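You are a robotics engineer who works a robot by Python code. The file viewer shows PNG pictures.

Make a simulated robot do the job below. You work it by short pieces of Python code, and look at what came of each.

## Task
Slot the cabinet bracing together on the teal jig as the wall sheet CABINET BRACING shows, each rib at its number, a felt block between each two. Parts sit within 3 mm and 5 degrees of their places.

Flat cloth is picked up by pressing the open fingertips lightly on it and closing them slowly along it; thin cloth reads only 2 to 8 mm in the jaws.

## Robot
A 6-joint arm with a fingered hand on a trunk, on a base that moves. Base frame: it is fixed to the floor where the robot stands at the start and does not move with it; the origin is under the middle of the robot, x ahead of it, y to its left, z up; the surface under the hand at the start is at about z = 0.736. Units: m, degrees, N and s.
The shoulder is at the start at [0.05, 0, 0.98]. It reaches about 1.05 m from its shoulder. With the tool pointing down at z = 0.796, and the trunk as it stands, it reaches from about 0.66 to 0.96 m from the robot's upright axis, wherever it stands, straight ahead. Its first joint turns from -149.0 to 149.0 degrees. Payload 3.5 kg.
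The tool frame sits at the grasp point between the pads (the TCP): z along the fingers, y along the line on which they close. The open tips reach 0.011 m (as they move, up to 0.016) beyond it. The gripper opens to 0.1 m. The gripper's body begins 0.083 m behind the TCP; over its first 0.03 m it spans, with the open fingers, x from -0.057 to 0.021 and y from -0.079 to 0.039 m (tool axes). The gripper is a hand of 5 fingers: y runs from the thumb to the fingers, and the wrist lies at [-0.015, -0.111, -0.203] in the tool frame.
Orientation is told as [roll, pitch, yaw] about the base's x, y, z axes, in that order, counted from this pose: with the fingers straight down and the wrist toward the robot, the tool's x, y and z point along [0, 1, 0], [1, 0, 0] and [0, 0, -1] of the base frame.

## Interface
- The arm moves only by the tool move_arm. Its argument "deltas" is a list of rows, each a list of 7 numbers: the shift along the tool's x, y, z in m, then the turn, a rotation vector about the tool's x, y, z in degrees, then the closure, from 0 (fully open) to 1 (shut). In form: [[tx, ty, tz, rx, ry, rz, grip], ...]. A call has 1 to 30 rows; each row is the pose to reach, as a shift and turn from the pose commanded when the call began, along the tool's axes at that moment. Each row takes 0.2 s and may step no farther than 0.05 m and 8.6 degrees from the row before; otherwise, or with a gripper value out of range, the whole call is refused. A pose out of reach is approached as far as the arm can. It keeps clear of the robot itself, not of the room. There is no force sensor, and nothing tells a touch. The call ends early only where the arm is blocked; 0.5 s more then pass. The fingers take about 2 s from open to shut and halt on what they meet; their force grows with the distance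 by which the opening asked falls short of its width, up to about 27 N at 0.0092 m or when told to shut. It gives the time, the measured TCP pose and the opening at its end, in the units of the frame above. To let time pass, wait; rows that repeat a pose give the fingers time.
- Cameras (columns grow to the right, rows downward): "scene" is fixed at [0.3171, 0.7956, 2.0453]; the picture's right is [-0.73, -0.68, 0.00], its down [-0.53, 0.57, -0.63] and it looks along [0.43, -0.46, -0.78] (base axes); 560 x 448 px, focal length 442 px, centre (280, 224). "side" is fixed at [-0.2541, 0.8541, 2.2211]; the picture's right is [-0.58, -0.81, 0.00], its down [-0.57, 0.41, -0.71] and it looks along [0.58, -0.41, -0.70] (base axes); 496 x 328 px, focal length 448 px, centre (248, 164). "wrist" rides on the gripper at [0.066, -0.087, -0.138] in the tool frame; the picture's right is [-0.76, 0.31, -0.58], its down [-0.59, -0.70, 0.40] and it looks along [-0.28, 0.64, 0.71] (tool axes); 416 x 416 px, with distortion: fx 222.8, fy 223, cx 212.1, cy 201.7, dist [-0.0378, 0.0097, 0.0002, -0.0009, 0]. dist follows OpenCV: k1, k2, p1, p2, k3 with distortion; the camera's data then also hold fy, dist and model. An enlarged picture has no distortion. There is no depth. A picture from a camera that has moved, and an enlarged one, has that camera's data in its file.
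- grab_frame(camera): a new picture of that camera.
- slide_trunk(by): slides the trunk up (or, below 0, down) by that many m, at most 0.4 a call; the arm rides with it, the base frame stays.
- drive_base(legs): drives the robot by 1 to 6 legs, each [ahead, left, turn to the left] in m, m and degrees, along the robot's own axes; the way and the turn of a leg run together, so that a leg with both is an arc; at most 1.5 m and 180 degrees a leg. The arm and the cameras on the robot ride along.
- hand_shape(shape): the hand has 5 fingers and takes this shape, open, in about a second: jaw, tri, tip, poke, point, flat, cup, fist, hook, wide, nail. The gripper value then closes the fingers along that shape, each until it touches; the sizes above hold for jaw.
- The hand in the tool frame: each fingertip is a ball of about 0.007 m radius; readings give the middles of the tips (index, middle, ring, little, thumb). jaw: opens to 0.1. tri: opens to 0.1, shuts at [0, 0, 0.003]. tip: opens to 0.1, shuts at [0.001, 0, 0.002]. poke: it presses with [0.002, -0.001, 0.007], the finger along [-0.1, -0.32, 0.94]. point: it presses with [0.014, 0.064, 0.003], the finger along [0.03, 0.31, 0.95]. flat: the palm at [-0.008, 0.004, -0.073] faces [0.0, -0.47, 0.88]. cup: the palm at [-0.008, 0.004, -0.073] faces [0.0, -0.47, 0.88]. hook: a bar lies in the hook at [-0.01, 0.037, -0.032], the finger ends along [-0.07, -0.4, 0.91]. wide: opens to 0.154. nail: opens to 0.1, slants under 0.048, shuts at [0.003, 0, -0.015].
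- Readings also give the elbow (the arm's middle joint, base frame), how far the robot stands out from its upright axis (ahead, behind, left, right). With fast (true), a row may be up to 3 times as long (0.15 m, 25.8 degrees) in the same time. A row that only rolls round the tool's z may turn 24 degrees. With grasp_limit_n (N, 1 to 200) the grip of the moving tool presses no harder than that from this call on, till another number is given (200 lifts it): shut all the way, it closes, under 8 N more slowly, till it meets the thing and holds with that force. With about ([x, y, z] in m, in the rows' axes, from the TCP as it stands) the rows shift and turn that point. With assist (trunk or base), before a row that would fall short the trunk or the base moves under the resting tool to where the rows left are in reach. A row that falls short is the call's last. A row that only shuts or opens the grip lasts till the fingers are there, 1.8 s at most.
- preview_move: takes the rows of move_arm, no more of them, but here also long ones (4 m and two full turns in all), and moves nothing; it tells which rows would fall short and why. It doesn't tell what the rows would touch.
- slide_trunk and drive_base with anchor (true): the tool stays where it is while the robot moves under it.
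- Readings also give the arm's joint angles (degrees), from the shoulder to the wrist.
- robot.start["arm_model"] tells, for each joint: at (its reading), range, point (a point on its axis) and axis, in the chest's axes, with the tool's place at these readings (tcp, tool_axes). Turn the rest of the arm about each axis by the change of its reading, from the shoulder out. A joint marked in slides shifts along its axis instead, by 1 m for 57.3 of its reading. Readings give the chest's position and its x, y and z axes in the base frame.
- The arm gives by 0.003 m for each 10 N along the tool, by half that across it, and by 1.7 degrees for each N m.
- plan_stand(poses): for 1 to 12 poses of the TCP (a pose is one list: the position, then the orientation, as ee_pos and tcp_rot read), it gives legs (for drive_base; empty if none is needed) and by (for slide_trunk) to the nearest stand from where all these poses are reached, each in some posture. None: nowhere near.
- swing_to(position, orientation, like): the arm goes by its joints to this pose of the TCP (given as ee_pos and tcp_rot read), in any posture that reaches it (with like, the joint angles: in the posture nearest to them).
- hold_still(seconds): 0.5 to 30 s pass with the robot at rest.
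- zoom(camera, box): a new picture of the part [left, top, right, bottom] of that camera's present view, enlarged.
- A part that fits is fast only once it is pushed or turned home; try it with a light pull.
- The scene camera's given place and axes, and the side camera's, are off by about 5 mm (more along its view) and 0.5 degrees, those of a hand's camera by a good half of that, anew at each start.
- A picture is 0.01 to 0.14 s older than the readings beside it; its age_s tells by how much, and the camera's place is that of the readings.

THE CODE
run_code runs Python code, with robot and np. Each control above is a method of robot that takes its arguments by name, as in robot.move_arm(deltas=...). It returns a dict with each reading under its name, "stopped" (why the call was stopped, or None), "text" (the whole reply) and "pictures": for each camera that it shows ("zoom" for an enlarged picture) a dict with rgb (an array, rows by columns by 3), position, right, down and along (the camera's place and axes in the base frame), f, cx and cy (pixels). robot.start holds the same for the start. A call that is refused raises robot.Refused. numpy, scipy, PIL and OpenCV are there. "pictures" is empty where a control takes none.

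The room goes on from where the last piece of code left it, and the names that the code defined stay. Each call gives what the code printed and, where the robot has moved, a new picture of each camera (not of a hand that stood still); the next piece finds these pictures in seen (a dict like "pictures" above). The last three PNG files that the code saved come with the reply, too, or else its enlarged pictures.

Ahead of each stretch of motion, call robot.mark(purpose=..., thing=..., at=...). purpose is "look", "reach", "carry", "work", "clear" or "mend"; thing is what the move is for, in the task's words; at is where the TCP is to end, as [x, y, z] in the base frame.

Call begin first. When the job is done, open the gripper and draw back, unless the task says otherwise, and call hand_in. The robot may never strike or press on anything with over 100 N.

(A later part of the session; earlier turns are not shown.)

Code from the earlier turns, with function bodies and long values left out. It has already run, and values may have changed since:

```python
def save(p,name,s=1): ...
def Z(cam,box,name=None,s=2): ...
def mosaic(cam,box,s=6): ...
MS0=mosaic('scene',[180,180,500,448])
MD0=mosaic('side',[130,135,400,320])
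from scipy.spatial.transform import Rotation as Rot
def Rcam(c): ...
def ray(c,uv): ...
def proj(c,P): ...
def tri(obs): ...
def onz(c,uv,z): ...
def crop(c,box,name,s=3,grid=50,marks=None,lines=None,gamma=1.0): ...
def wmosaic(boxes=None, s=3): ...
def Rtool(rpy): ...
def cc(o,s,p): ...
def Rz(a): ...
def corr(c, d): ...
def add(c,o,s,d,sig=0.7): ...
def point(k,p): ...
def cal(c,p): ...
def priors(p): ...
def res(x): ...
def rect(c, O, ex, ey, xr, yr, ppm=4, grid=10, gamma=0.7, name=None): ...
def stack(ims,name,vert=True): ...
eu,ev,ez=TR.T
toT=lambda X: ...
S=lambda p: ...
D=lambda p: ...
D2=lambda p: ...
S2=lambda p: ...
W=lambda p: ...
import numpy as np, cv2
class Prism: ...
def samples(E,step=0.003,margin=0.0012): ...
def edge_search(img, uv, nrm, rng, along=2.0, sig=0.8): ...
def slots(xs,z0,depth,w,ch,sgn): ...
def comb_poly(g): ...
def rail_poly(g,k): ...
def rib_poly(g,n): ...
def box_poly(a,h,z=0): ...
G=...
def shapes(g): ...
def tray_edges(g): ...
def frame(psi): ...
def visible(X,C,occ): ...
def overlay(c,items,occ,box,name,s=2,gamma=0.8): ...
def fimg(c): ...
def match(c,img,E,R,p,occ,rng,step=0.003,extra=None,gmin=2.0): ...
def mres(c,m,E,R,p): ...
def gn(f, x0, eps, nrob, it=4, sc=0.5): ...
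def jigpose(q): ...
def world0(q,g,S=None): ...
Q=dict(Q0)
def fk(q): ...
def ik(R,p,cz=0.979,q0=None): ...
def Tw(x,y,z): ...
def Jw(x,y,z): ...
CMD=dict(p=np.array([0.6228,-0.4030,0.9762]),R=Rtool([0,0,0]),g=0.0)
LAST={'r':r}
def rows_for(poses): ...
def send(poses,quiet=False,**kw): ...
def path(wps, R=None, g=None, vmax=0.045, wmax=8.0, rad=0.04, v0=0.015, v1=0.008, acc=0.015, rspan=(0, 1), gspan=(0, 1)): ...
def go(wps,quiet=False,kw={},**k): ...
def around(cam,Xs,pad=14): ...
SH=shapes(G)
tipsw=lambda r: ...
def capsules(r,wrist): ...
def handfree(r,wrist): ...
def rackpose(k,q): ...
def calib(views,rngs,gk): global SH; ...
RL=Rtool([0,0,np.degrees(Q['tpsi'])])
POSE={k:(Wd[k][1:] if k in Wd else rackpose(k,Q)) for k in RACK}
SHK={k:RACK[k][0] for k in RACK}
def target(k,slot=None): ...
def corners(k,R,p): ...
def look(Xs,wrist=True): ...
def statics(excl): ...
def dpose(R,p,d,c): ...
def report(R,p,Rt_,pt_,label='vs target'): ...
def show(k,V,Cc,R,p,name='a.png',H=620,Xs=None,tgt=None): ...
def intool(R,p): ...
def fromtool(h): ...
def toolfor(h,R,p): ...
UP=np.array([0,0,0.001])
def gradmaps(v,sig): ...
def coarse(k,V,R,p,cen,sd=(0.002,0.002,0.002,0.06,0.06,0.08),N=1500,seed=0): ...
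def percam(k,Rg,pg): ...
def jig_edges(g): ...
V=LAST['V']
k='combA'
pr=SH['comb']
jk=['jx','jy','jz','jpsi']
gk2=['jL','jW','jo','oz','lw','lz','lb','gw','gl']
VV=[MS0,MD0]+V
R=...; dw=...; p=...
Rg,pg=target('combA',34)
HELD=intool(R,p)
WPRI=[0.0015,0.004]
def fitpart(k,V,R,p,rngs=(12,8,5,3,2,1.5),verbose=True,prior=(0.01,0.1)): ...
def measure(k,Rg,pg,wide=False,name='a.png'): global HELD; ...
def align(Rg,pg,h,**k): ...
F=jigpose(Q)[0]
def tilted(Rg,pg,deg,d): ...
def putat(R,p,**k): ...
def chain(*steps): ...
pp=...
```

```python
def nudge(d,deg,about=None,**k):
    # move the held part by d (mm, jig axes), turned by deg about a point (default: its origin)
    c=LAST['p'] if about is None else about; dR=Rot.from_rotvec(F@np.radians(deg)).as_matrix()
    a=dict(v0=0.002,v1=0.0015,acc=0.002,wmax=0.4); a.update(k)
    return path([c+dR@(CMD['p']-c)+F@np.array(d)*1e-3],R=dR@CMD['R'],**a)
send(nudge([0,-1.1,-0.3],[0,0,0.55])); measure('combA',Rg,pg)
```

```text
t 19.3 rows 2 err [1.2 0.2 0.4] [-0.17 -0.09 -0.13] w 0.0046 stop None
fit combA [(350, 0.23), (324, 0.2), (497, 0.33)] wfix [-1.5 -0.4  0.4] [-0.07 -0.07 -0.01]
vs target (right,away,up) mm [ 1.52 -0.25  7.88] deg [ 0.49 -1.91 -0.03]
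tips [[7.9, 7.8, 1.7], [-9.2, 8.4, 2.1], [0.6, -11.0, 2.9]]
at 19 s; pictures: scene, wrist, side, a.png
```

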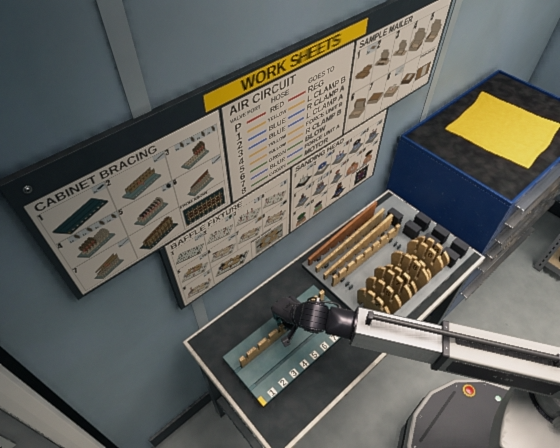

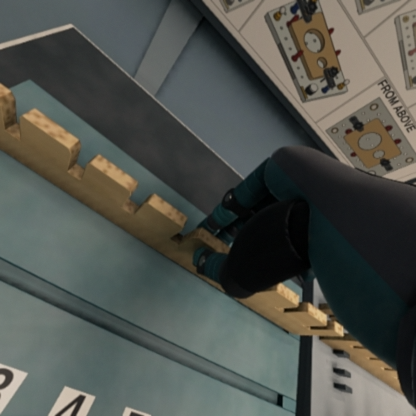

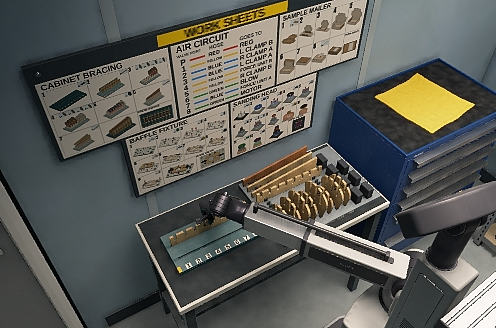

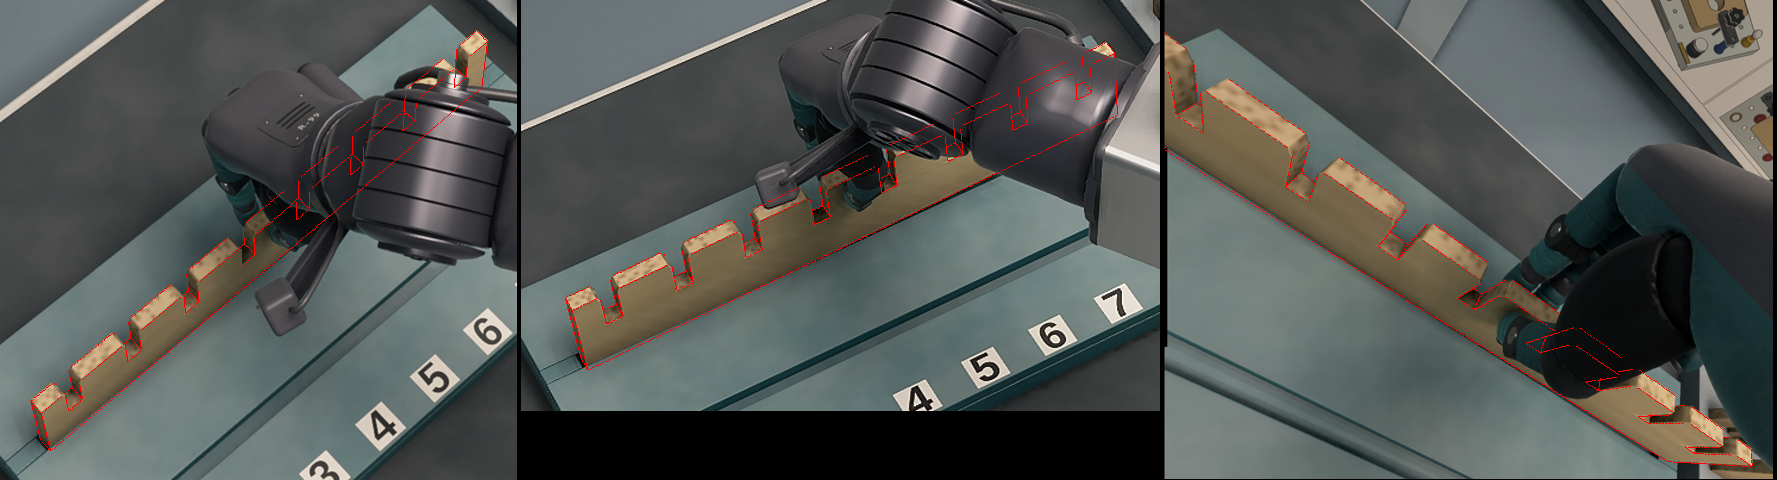

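```python
pp=chain(lambda:nudge([-1.6,0.2,-2.0],[-0.2,0.3,0]),lambda:nudge([0,0,-7.0],[-0.2,1.1,0],vmax=0.002))
send(pp); measure('combA',Rg,pg)
```

```text
t 20.7 rows 6 err [ 1.3  0.1 -0.2] [-0.24  0.2  -0.14] w 0.0049 stop None
fit combA [(338, 0.54), (250, 0.24), (459, 0.37)] wfix [-1.   0.3  1.1] [-0.06  0.   -0.02]
vs target (right,away,up) mm [-0.32  2.05 -0.  ] deg [ 2.53 -0.16 -0.04]
tips [[7.9, 7.8, 1.7], [-9.2, 8.4, 2.1], [0.6, -11.0, 2.9]]
at 21 s; pictures: scene, wrist, side, a.png
```

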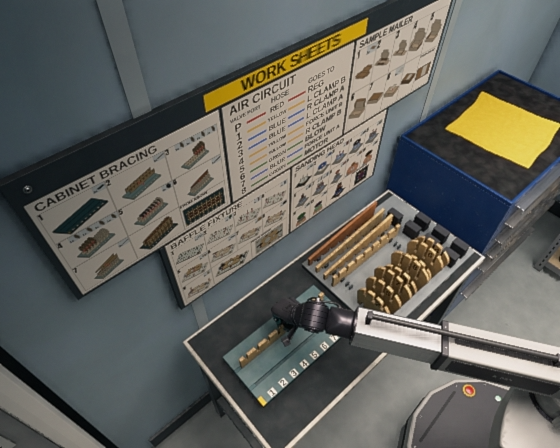

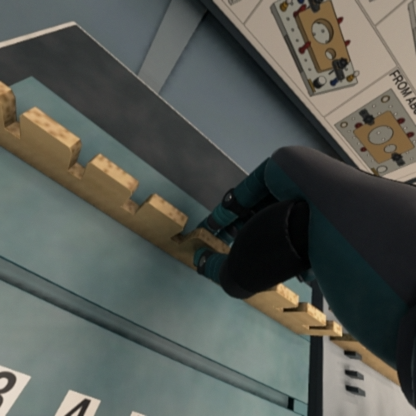

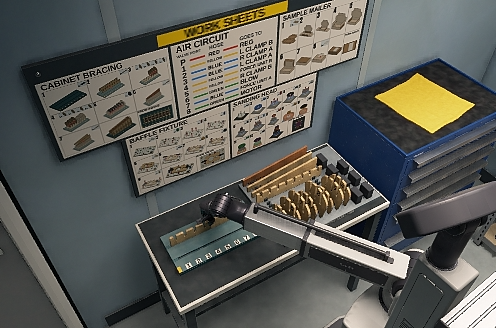

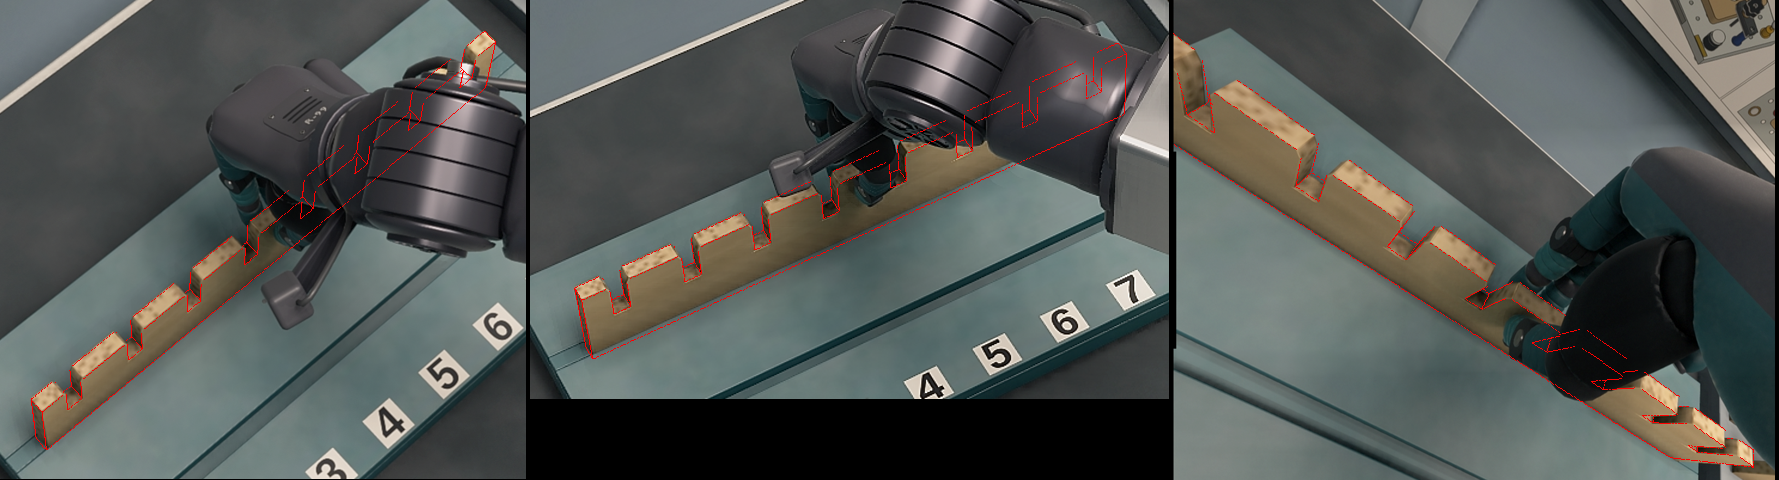

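```python
def visible(X,C,occ):
    v=X[:,2]>Q['jz']-0.0008
    for pr,R,p in occ:
        ii=np.where(v)[0]
        if len(ii): v[ii]=~pr.blocks(R,p,X[ii],C)
    return v
R,p,Cc,q=fitpart('combA',LAST['V'],Rg,pg,rngs=(4,3,2,1.5,1.5)); report(R,p,Rg,pg); LAST.update(R=R,p=p)
```

```text
fit combA [(274, 0.17), (247, 0.14), (342, 0.37)] wfix [-1.1  0.1  1. ] [-0.04  0.   -0.02]
vs target (right,away,up) mm [-0.62 -0.6  -0.83] deg [-0.56 -0.    0.04]
at 21 s; pictures: none, as the robot has not moved
```

```python
G['gd']=7.3; POSE['combA']=(R,p)
def grip(g,n=1): return [(CMD['p'].copy(),CMD['R'].copy(),g)]*n
robot.mark(purpose='clear',thing='comb rail',at=[float(v) for v in CMD['p']+UP*60])
send(grip(0.76),quiet=True)
OFFL=-eu*0.0005+np.array([0,0.0002,0.0005])
pgr=POSE['combB'][1]+UP*50.3-OFFL
robot.mark(purpose='reach',thing='comb rail',at=[float(v) for v in pgr])
pp=chain(lambda:path([CMD['p']+UP*85,pgr+UP*85,pgr],R=RL,g=0.76,rad=0.05,v0=0.012,v1=0.006,rspan=(0.1,0.8)),lambda:grip(1.0))
r=send(pp,grasp_limit_n=10); print(r['fingertips'])
V=look(corners('combA',*POSE['combA']),wrist=False); R,p,Cc,q=fitpart('combA',V,*POSE['combA'],rngs=(4,3,2,1.5)); report(R,p,*target('combA',34)); POSE['combA']=(R,p); show('combA',V,Cc,R,p,H=480)
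W2=wmosaic(); W2['r']=r
R,p,Cc,q=fitpart('combB',[W2],*POSE['combB'],rngs=(6,4,2,1.5)); report(R,p,*POSE['combB'],'vs rack'); HELD=intool(R,p)
```

```text
t 27.1 rows 16 err [ 0.  -1.8  0.4] [-0.08  0.21 -0.12] w 0.0092 stop None
[[0.0085, 0.0122, 0.0027], [-0.0091, 0.0104, 0.0031], [-0.0241, -0.0168, -0.0424], [-0.0324, -0.0165, -0.0508], [0.0001, -0.0102, 0.0025]]
fit combA [(586, 0.14), (603, 0.11)] wfix [0. 0. 0.] [0. 0. 0.]
vs target (right,away,up) mm [-0.1  -0.71 -0.05] deg [-0.35 -0.1  -0.06]
fit combB [(509, 0.2)] wfix [-0.9 -0.6 -0.4] [-0.04  0.09  0.01]
vs rack (right,away,up) mm [-0.04 -0.51 -0.1 ] deg [-1.36  0.14  0.01]
at 27 s; pictures: scene, wrist, side, a.png
```

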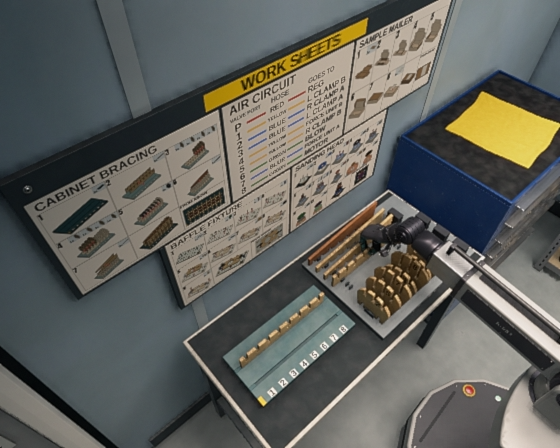

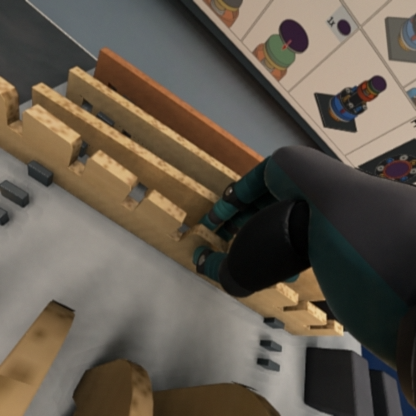

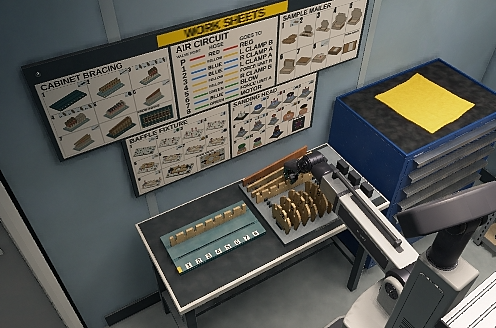

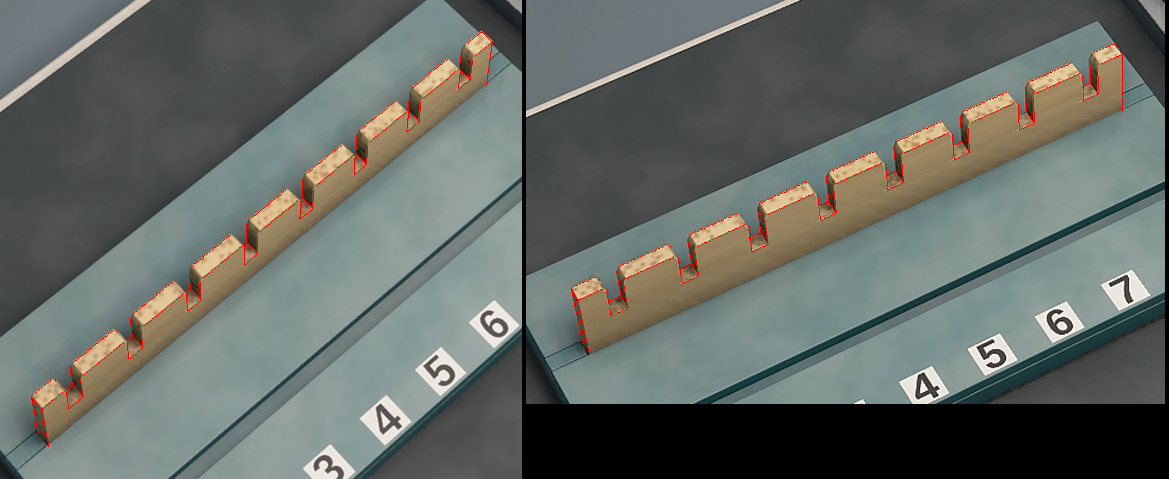

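```python
k='combB'; Rg,pg=target(k,-34); HELD=(intool(*rackpose(k,Q))[0],HELD[1])
Rt_,pt_=toolfor(HELD,Rg,pg)
robot.mark(purpose='carry',thing='comb rail',at=[float(v) for v in pt_])
mid=Tw(-130,190,0); mid[2]=CMD['p'][2]+0.08
pp=grip(1.0)+path([CMD['p']+UP*85,mid,pt_+UP*80,pt_+UP*(7.3+12)],R=Rt_,rad=0.05,v0=0.005,v1=0.004,acc=0.010,vmax=0.04,rspan=(0.15,0.8))
r=send(pp); measure(k,Rg,pg,wide=True); percam(k,Rg,pg)
```

```text
t 31.3 rows 19 err [ 0.8 -1.1  0.1] [-0.09  0.11 -0.23] w 0.0096 stop None
fit combB [(386, 0.17), (351, 0.12), (582, 0.34)] wfix [-1.5 -2.2  1.9] [ 0.03 -0.06 -0.09]
vs target (right,away,up) mm [-0.05  0.96 19.21] deg [-1.6  -0.77 -4.85]
tips [[8.3, 10.9, 2.5], [-8.5, 9.2, 4.0], [0.1, -10.2, 2.5]]
scene[(387, 0.13)] (right,away,up) mm [ 0.05  1.09 19.25] deg [-1.6  -0.84 -4.83]
side[(350, 0.12)] (right,away,up) mm [-0.07  0.98 19.23] deg [-1.63 -0.77 -4.8 ]
wrist[(583, 0.3)] (right,away,up) mm [-0.02  0.91 19.21] deg [-1.53 -0.75 -4.83]
at 31 s; pictures: scene, wrist, side, a.png
```

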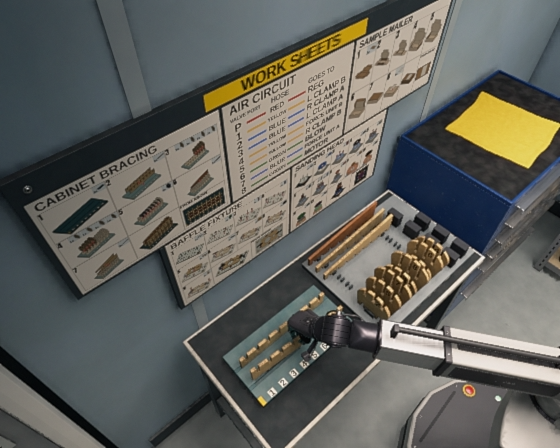

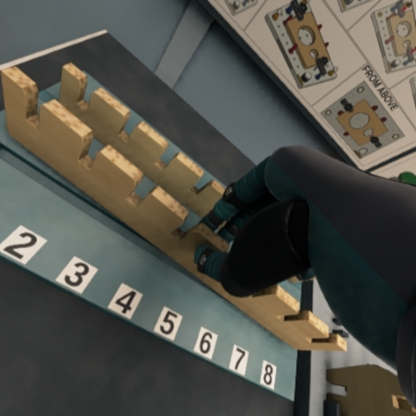

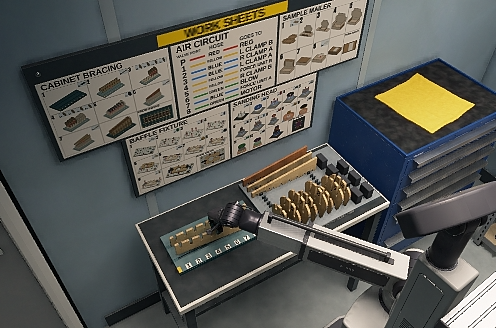

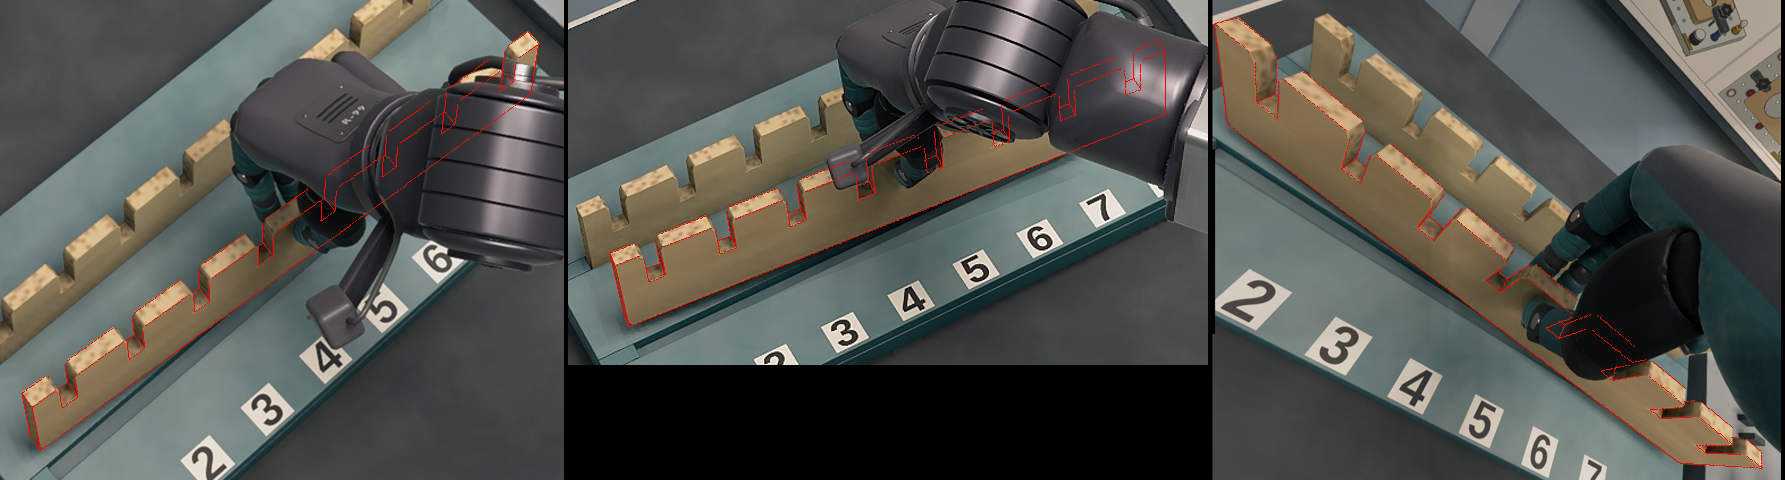

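```python
send(putat(*tilted(Rg,pg,[0,-1.0,0],[0.9,0,12.2]),wmax=1.0)); measure(k,Rg,pg)
```

```text
t 33.1 rows 9 err [ 0.9 -0.  -0.4] [-0.21  0.15 -0.21] w 0.0096 stop None
fit combB [(392, 0.2), (355, 0.16), (574, 0.28)] wfix [-1.3 -0.9  1.7] [-0.05 -0.    0.05]
vs target (right,away,up) mm [ 0.77 -0.17 11.82] deg [-0.05 -0.81  0.39]
tips [[8.3, 11.7, 1.5], [-8.5, 9.2, 4.0], [0.1, -10.2, 2.5]]
at 33 s; pictures: scene, wrist, side, a.png
```

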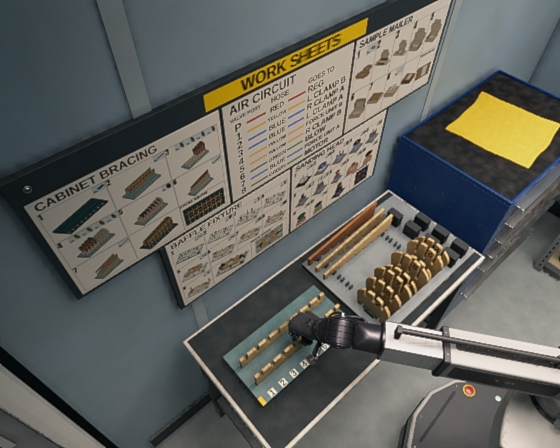

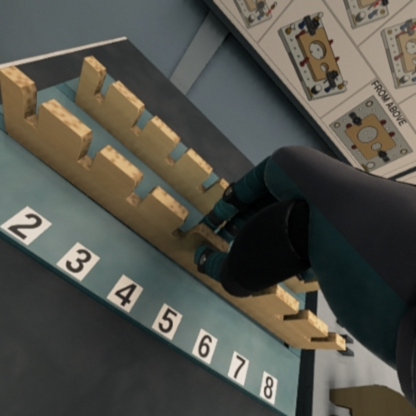

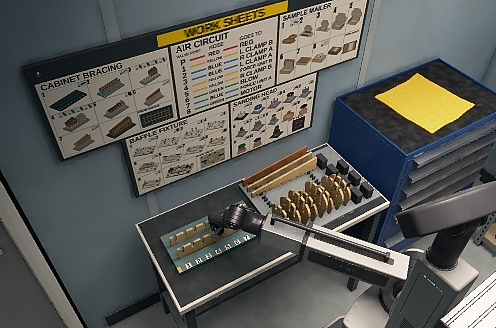

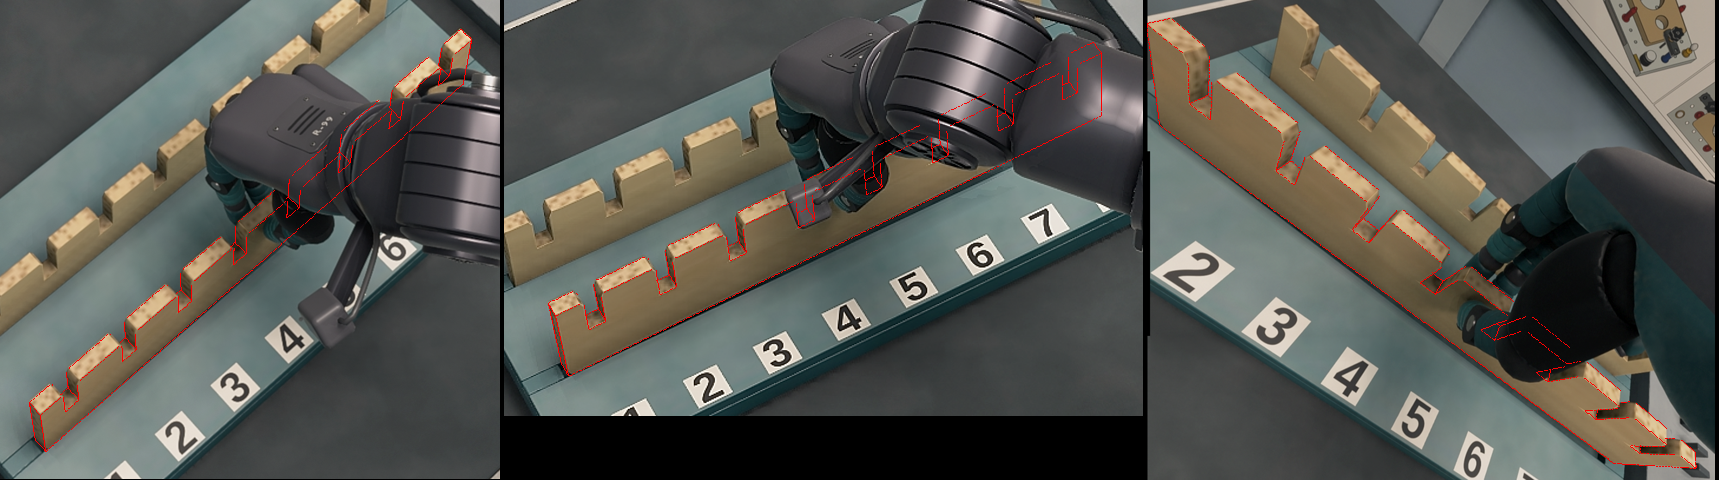

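```python
pp=chain(lambda:putat(*tilted(Rg,pg,[0,-1.0,0],[0.7,-0.1,11.6])),lambda:putat(*tilted(Rg,pg,[0,-1.0,0],[0.7,-0.1,8.6]),v0=0.0016,v1=0.0016,vmax=0.0016))
send(pp); measure(k,Rg,pg,name=None)
```

```text
t 34.0 rows 3 err [0.3 0.3 0.1] [-0.01  0.19  0.18] w 0.0096 stop None
fit combB [(390, 0.3), (351, 0.27), (569, 0.23)] wfix [-2.3 -0.1  1.6] [ 0.05 -0.03  0.05]
vs target (right,away,up) mm [0.02 0.07 8.41] deg [-0.06 -0.1   0.2 ]
tips [[8.3, 11.7, 1.5], [-8.5, 9.2, 4.0], [0.1, -10.2, 2.5]]
at 34 s; pictures: scene, wrist, side, 381_zoom.png, 382_zoom.png, 383_zoom.png
```

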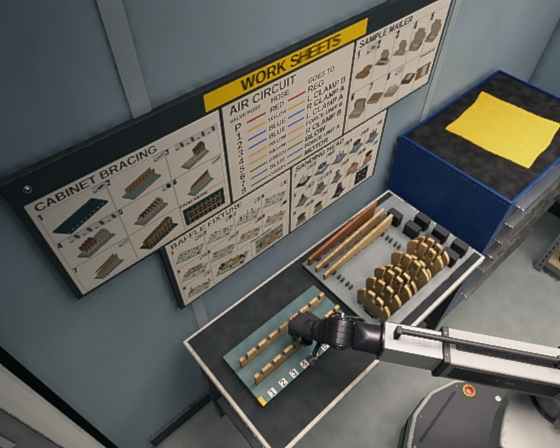

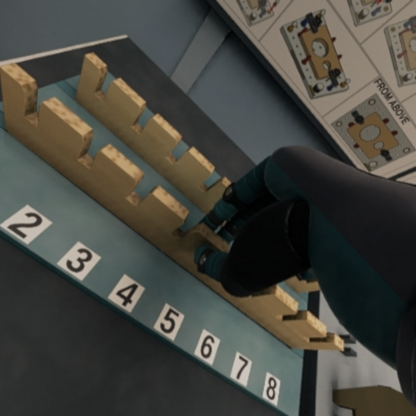

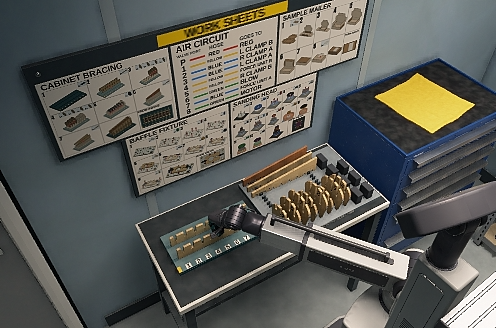

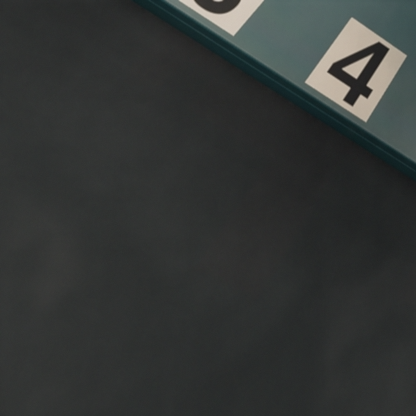

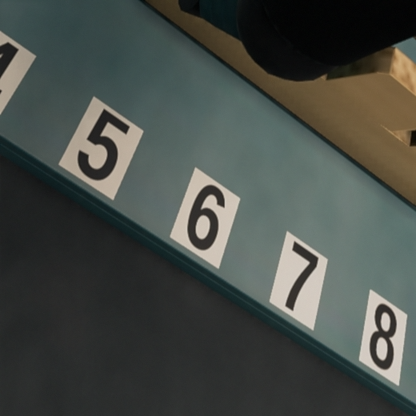

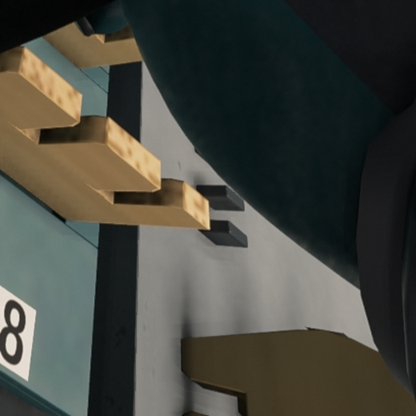

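```python
send(nudge([0.2,0.05,-0.8],[0,0,-0.33])); measure(k,Rg,pg)
```

```text
t 34.5 rows 1 err [0.5 0.6 0.4] [-0.01  0.09  0.01] w 0.0096 stop None
fit combB [(390, 0.19), (343, 0.21), (553, 0.52)] wfix [-1.4 -0.7  1.2] [0.06 0.01 0.05]
vs target (right,away,up) mm [-0.07 -0.44  8.  ] deg [-0.94 -0.1   0.23]
tips [[8.3, 11.7, 1.5], [-8.5, 9.2, 4.0], [0.1, -10.2, 2.5]]
at 34 s; pictures: scene, wrist, side, a.png
```

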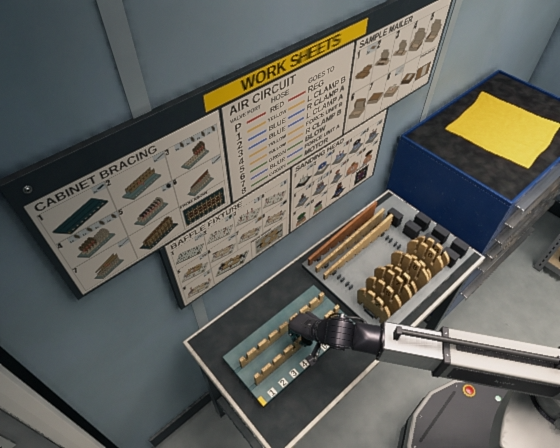

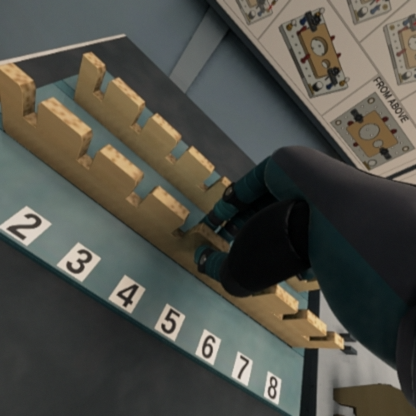

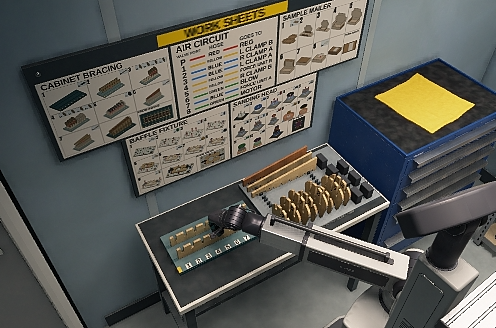

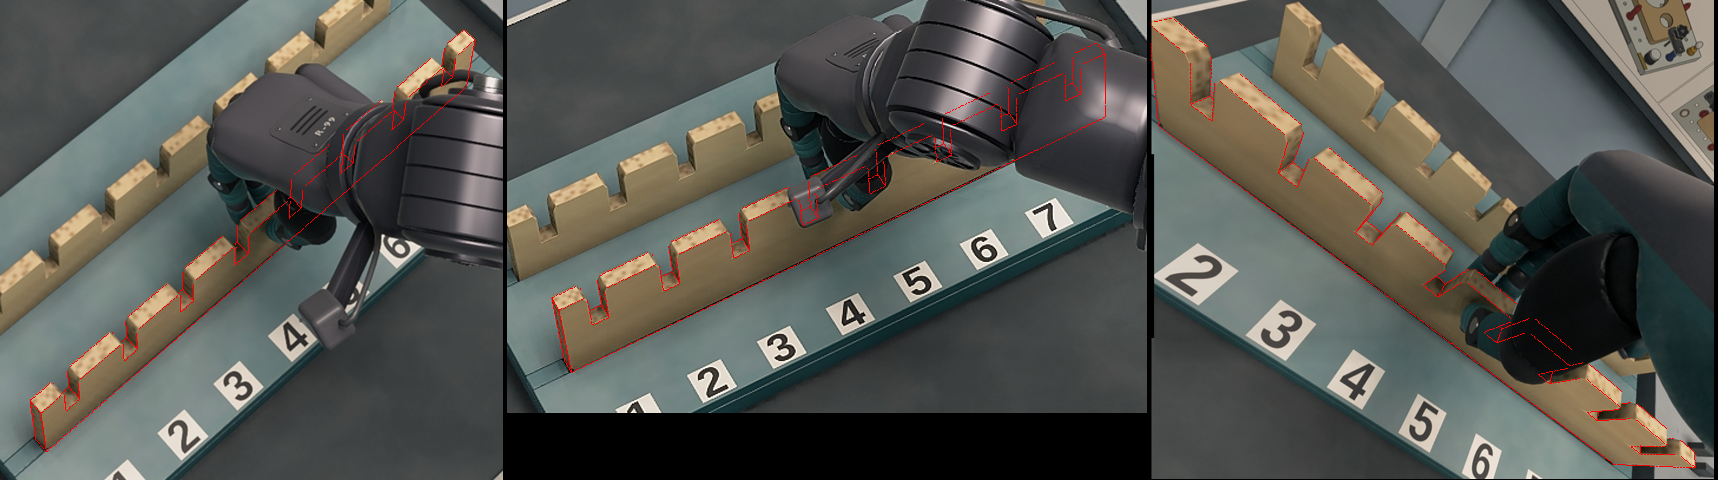

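```python
send(nudge([0.4,0.0,0.0],[0,0,-0.9])); measure(k,Rg,pg)
```

```text
t 35.6 rows 4 err [ 1.3 -1.1 -0.6] [-0.1   0.19 -0.1 ] w 0.0108 stop None
fit combB [(315, 0.18), (266, 0.19), (466, 0.26)] wfix [-1.8 -0.9  2.5] [ 0.05 -0.02  0.07]
vs target (right,away,up) mm [3.08 0.73 7.22] deg [ 0.45 -2.41  0.01]
tips [[7.4, 10.4, 2.5], [-9.4, 8.9, 2.8], [0.1, -10.2, 2.5]]
at 36 s; pictures: scene, wrist, side, a.png
```

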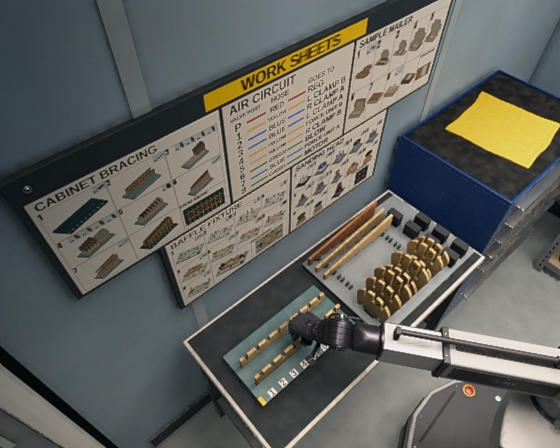

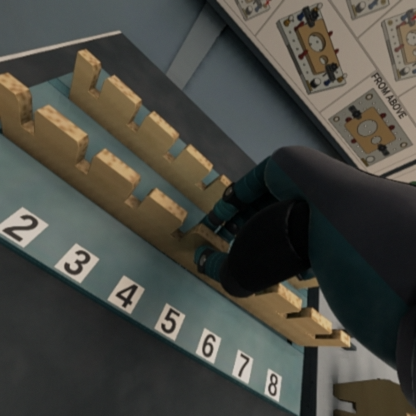

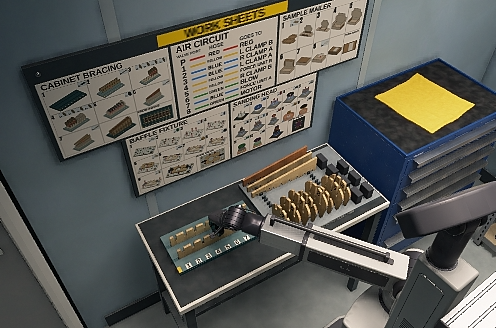

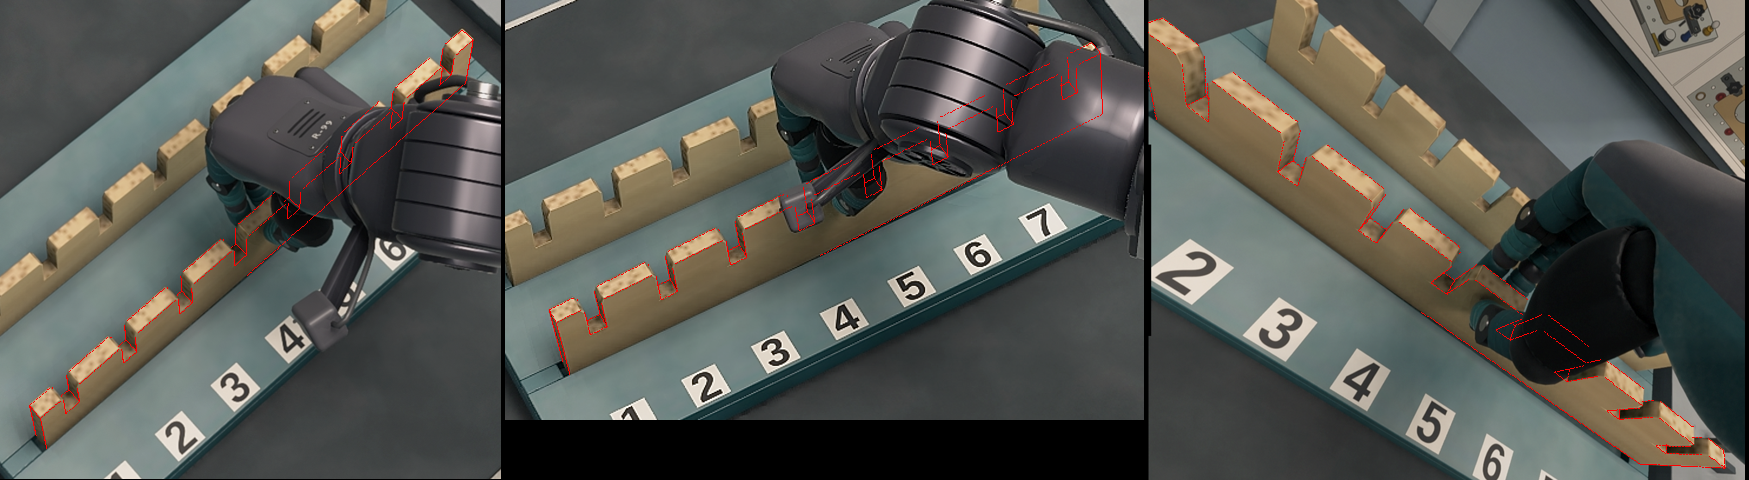

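```python
pp=chain(lambda:nudge([-2.0,-0.2,-1.5],[0,0.2,0.3],about=CMD['p']),lambda:nudge([0,0,-7.2],[0,0.9,0.3],about=CMD['p'],vmax=0.002))
send(pp); measure(k,Rg,pg)
```

```text
t 37.2 rows 6 err [ 1.2 -0.5  1.6] [-0.1   0.06 -0.16] w 0.0091 stop None
fit combB [(293, 0.17), (243, 0.14), (381, 0.35)] wfix [-1.4 -0.4  1. ] [ 0.03 -0.04 -0.06]
vs target (right,away,up) mm [-0.77  0.34 -0.02] deg [-0.27  0.02 -0.01]
tips [[6.8, 9.9, 3.3], [-8.5, 9.2, 2.6], [-1.2, -9.7, 1.6]]
at 37 s; pictures: scene, wrist, side, a.png
```

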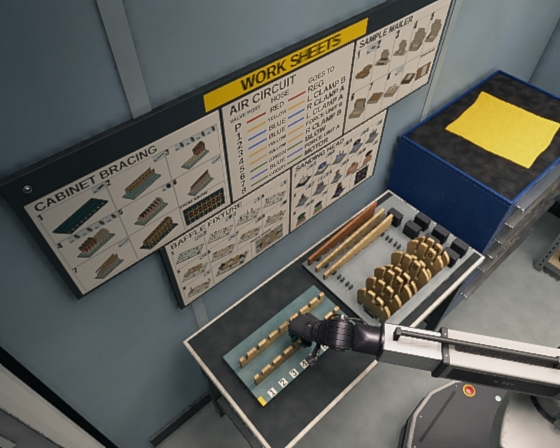

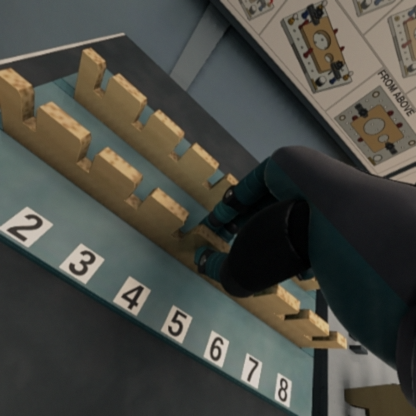

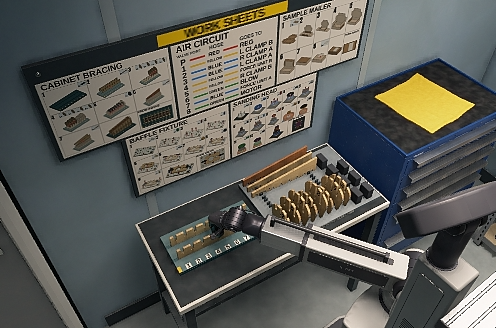

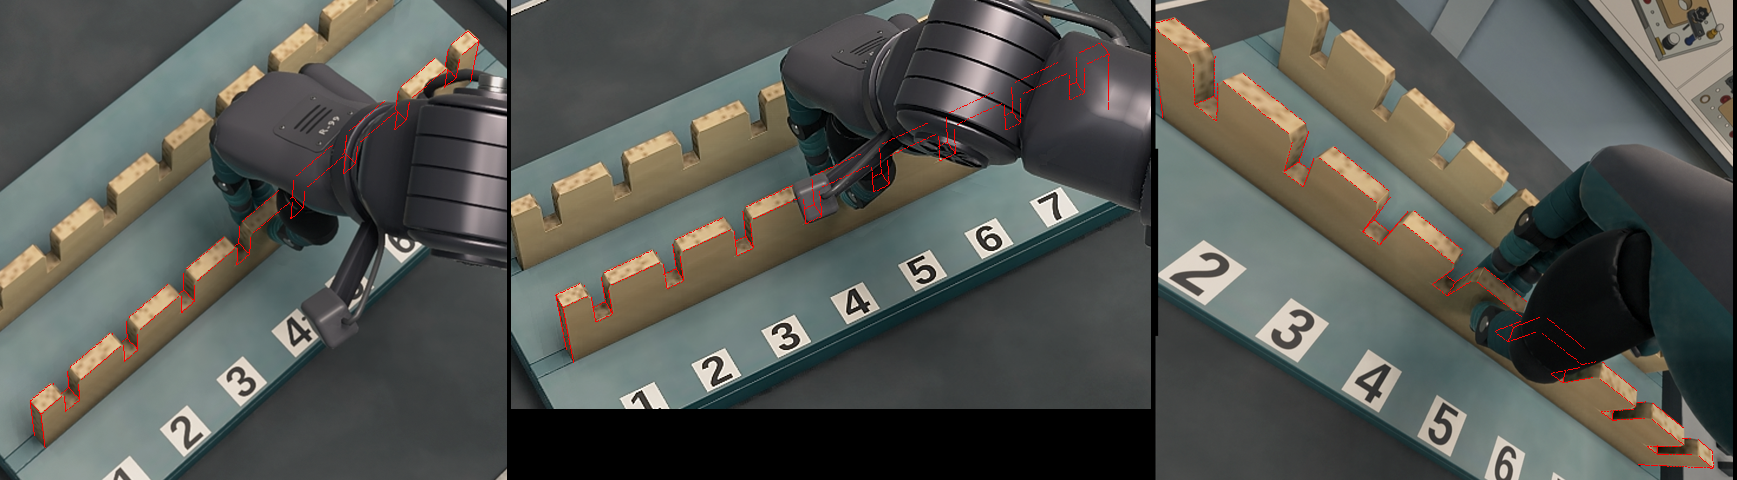

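```python
POSE['combB']=(LAST['R'],LAST['p'])
robot.mark(purpose='clear',thing='comb rail',at=[float(v) for v in CMD['p']+UP*170])
send(grip(0.76),quiet=True)
r=robot.slide_trunk(by=0.17); CMD['p']=CMD['p']+UP*170; LAST['r']=r; print(r['text']); print(CMD['p'])
V=look(np.vstack([corners(k,*POSE[k]) for k in ('combA','combB')]))
for k,s in (('combA',34),('combB',-34)):
    R,p,Cc,q=fitpart(k,V,*POSE[k],rngs=(5,4,3,2,1.5,1.5)); report(R,p,*target(k,s)); POSE[k]=(R,p)
show('combB',V,Cc,R,p,H=480)
RR=Rtool([0,0,np.degrees(Q['tpsi'])+90])
def ribH(k): return G['H0']+G['dH']*int(k[3])
pgr=POSE['rib8'][1]+UP*(ribH('rib8')-9)
pp=path([np.r_[pgr[:2],0.965],pgr+UP*35],R=RR,rad=0.04,rspan=(0,0.85)); print(len(pp),robot.preview_move(deltas=rows_for(pp))['text'])
```

```text
clock: 41.5
ee_pos: [0.6662, 0.3452, 0.9715]
tcp_rot: [0.6, -1.6, -1.3]
gripper_width: 0.0245
shape: tri
fingertips: [[0.0093, 0.0184, 0.004], [-0.0087, 0.0195, 0.0044], [-0.0231, -0.0161, -0.0405], [-0.0331, -0.016, -0.0487], [0.0, -0.0196, 0.0025]]
joint angles: [-33.4, 92.2, 0.0, 6.9, -23.4, -60.9, 40.6]
elbow: [0.4662, 0.2754, 1.1663]
trunk travel left (down, up): [-0.645, 0.065]
robot x, y, heading: [-0.0005, 0.002, -0.4]
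stands out: [0.72, 0.312, 0.431, 0.31]
chest position: [-0.0008, 0.0012, 1.1476]
chest axes: [[1.0, 0.0, 0.0007], [0.0, 1.0, -0.0014], [-0.0007, 0.0014, 1.0]]
[0.6654 0.3457 0.9708]
fit combA [(407, 0.16), (505, 0.11), (382, 0.25)] wfix [-1.1 -2.2  1.4] [-0.02  0.    0.18]
vs target (right,away,up) mm [-0.07 -0.49 -0.12] deg [-0.18 -0.07 -0.05]
fit combB [(349, 0.18), (599, 0.11), (567, 0.26)] wfix [-1.1 -2.1  1.4] [-0.04 -0.01  0.17]
vs target (right,away,up) mm [-0.69  0.38 -0.02] deg [-0.16 -0.07 -0.04]
16 would fall short: row 12, 13 (row 12: the arm would meet the robot's body; short by 0.01 m and 2.0 degrees; another posture of the arm reaches the last pose; with assist the robot looks for a place from which the rows are in reach)
fingertips at the last pose, as now bent (base frame): [[0.558, -0.052, 0.922], [0.575, -0.052, 0.922], [0.587, -0.089, 0.967], [0.597, -0.089, 0.975], [0.564, -0.091, 0.923]]
at 42 s; pictures: scene, wrist, side, a.png
```

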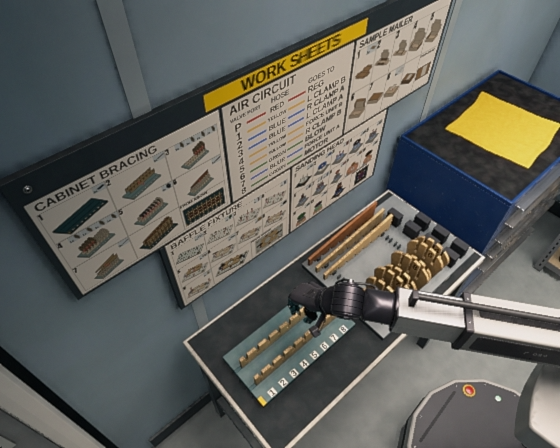

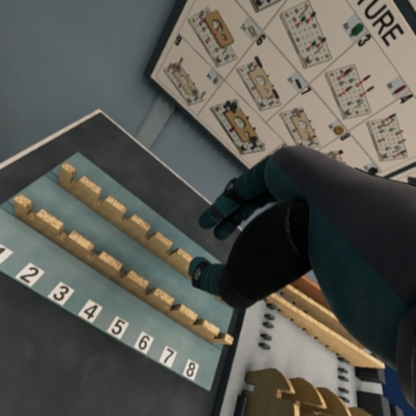

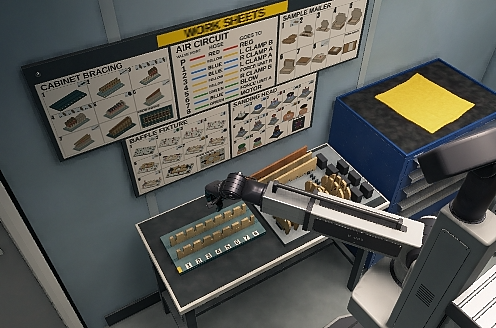

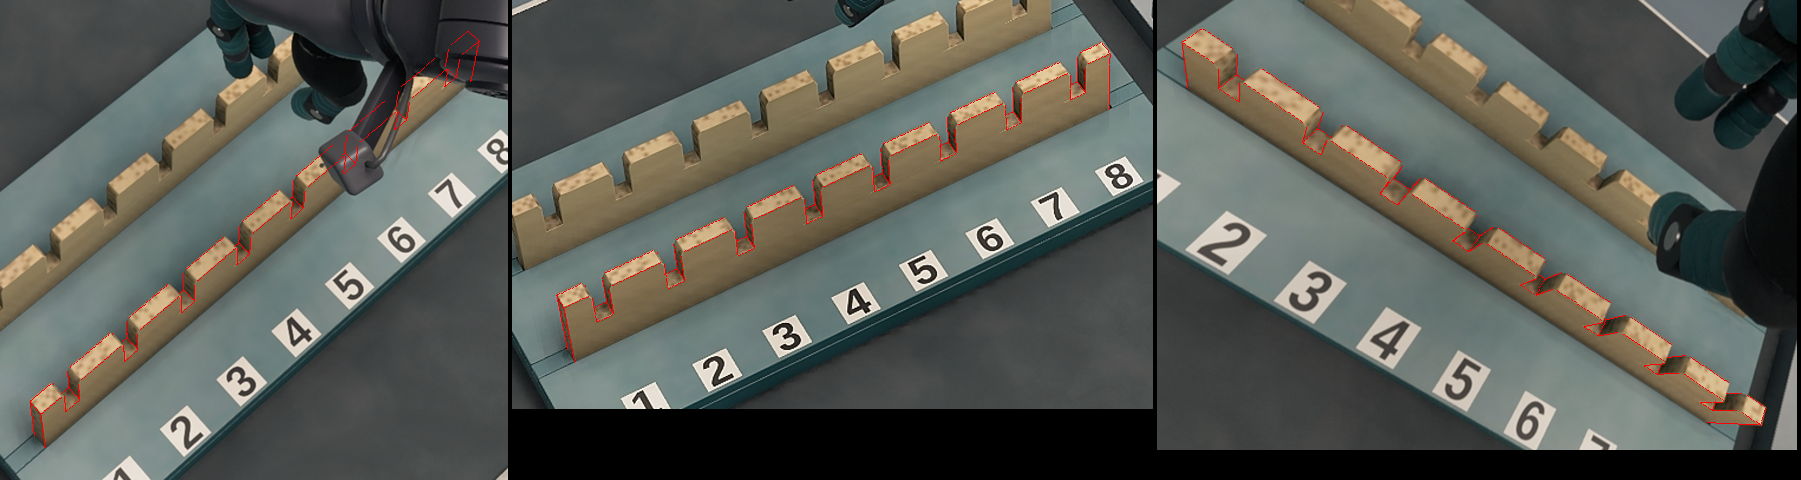

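```python
def pv(poses):
    t=robot.preview_move(deltas=rows_for(poses))['text'].split('\n')[0]; return t
RRm=Rtool([0,0,np.degrees(Q['tpsi'])-90])
for name,Rr in (('+90',RR),('-90',RRm)):
    for k in ('rib2','rib7','rib8','rib6','rib4'):
        o=[]
        for z in (0.86,0.9,0.94,0.98,1.02,1.05):
            p=np.r_[POSE[k][1][:2],z]; t=pv([(p,Rr,0.76)]); q=ik(Rr,p,1.148)
            o.append(('ok' if t.startswith('every') else 'NO')+str(q[[4,5,6]].round().astype(int).tolist()))
        print(name,k,*o)
    for n in (8,5,3,1):
        o=[]
        for z in (0.85,0.9,0.95,1.0,1.05):
            p=np.r_[target(f'rib{n}')[1][:2],z]; t=pv([(p,Rr,0.76)]); q=ik(Rr,p,1.148)
            o.append(('ok' if t.startswith('every') else 'NO')+str(q[[3,4,5,6]].round().astype(int).tolist()))
        print(name,'jig',n,*o)
```

```text
+90 rib2 ok[38, -81, -93] ok[37, -84, -90] ok[37, -88, -88] NO[37, -91, -85] NO[37, -94, -83] NO[37, -97, -81]
+90 rib7 ok[37, -86, -100] ok[37, -90, -97] ok[37, -93, -95] NO[37, -96, -92] NO[37, -100, -90] NO[38, -102, -88]
+90 rib8 ok[36, -91, -107] ok[36, -95, -104] ok[36, -98, -102] NO[37, -102, -99] NO[37, -105, -97] NO[38, -107, -95]
+90 rib6 ok[34, -96, -113] ok[34, -100, -111] ok[35, -103, -109] NO[35, -106, -106] NO[36, -109, -104] NO[37, -112, -102]
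+90 rib4 ok[33, -99, -116] ok[33, -102, -114] ok[34, -105, -112] NO[35, -108, -110] NO[35, -111, -107] NO[36, -114, -105]
+90 jig 8 ok[10, 37, -76, -85] ok[10, 37, -79, -82] ok[10, 36, -83, -80] ok[10, 36, -86, -77] NO[10, 36, -90, -75]
+90 jig 5 ok[12, 36, -70, -76] ok[12, 35, -73, -74] ok[12, 35, -77, -71] ok[12, 34, -80, -69] ok[12, 34, -84, -67]
+90 jig 3 ok[14, 35, -67, -71] ok[14, 34, -70, -68] ok[14, 33, -73, -66] ok[14, 33, -77, -64] ok[14, 32, -80, -62]
+90 jig 1 ok[17, 33, -64, -66] ok[17, 33, -67, -63] ok[16, 32, -70, -61] ok[17, 31, -74, -59] ok[17, 31, -77, -57]
-90 rib2 ok[-33, -99, 117] ok[-33, -102, 115] ok[-34, -105, 112] ok[-35, -109, 110] ok[-35, -112, 107] ok[-36, -114, 105]
-90 rib7 ok[-35, -94, 110] ok[-35, -97, 108] ok[-35, -101, 105] ok[-36, -104, 103] ok[-37, -108, 100] ok[-37, -110, 98]
-90 rib8 ok[-36, -88, 103] ok[-36, -92, 101] ok[-37, -95, 98] ok[-37, -99, 95] ok[-37, -102, 93] ok[-38, -105, 91]
-90 rib6 ok[-37, -82, 96] ok[-37, -86, 93] ok[-37, -90, 90] ok[-37, -93, 88] ok[-37, -97, 85] ok[-38, -99, 83]
-90 rib4 ok[-38, -80, 92] ok[-37, -83, 89] ok[-37, -87, 87] ok[-37, -90, 84] ok[-37, -94, 81] ok[-37, -97, 79]
-90 jig 8 ok[13, -32, -101, 120] ok[13, -32, -105, 118] ok[13, -33, -108, 115] ok[13, -34, -112, 113] ok[13, -35, -115, 110]
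-90 jig 5 ok[17, -29, -106, 127] ok[17, -30, -109, 125] ok[17, -30, -113, 123] ok[17, -31, -116, 121] NO[17, -32, -119, 118]
-90 jig 3 NO[20, -27, -109, 130] NO[20, -28, -112, 129] NO[20, -29, -115, 127] NO[20, -30, -118, 125] NO[20, -31, -121, 123]
-90 jig 1 NO[24, -26, -111, 134] NO[24, -26, -114, 132] NO[24, -27, -117, 131] NO[24, -28, -119, 129] NO[24, -29, -122, 127]
at 42 s; pictures: scene, wrist, side
```

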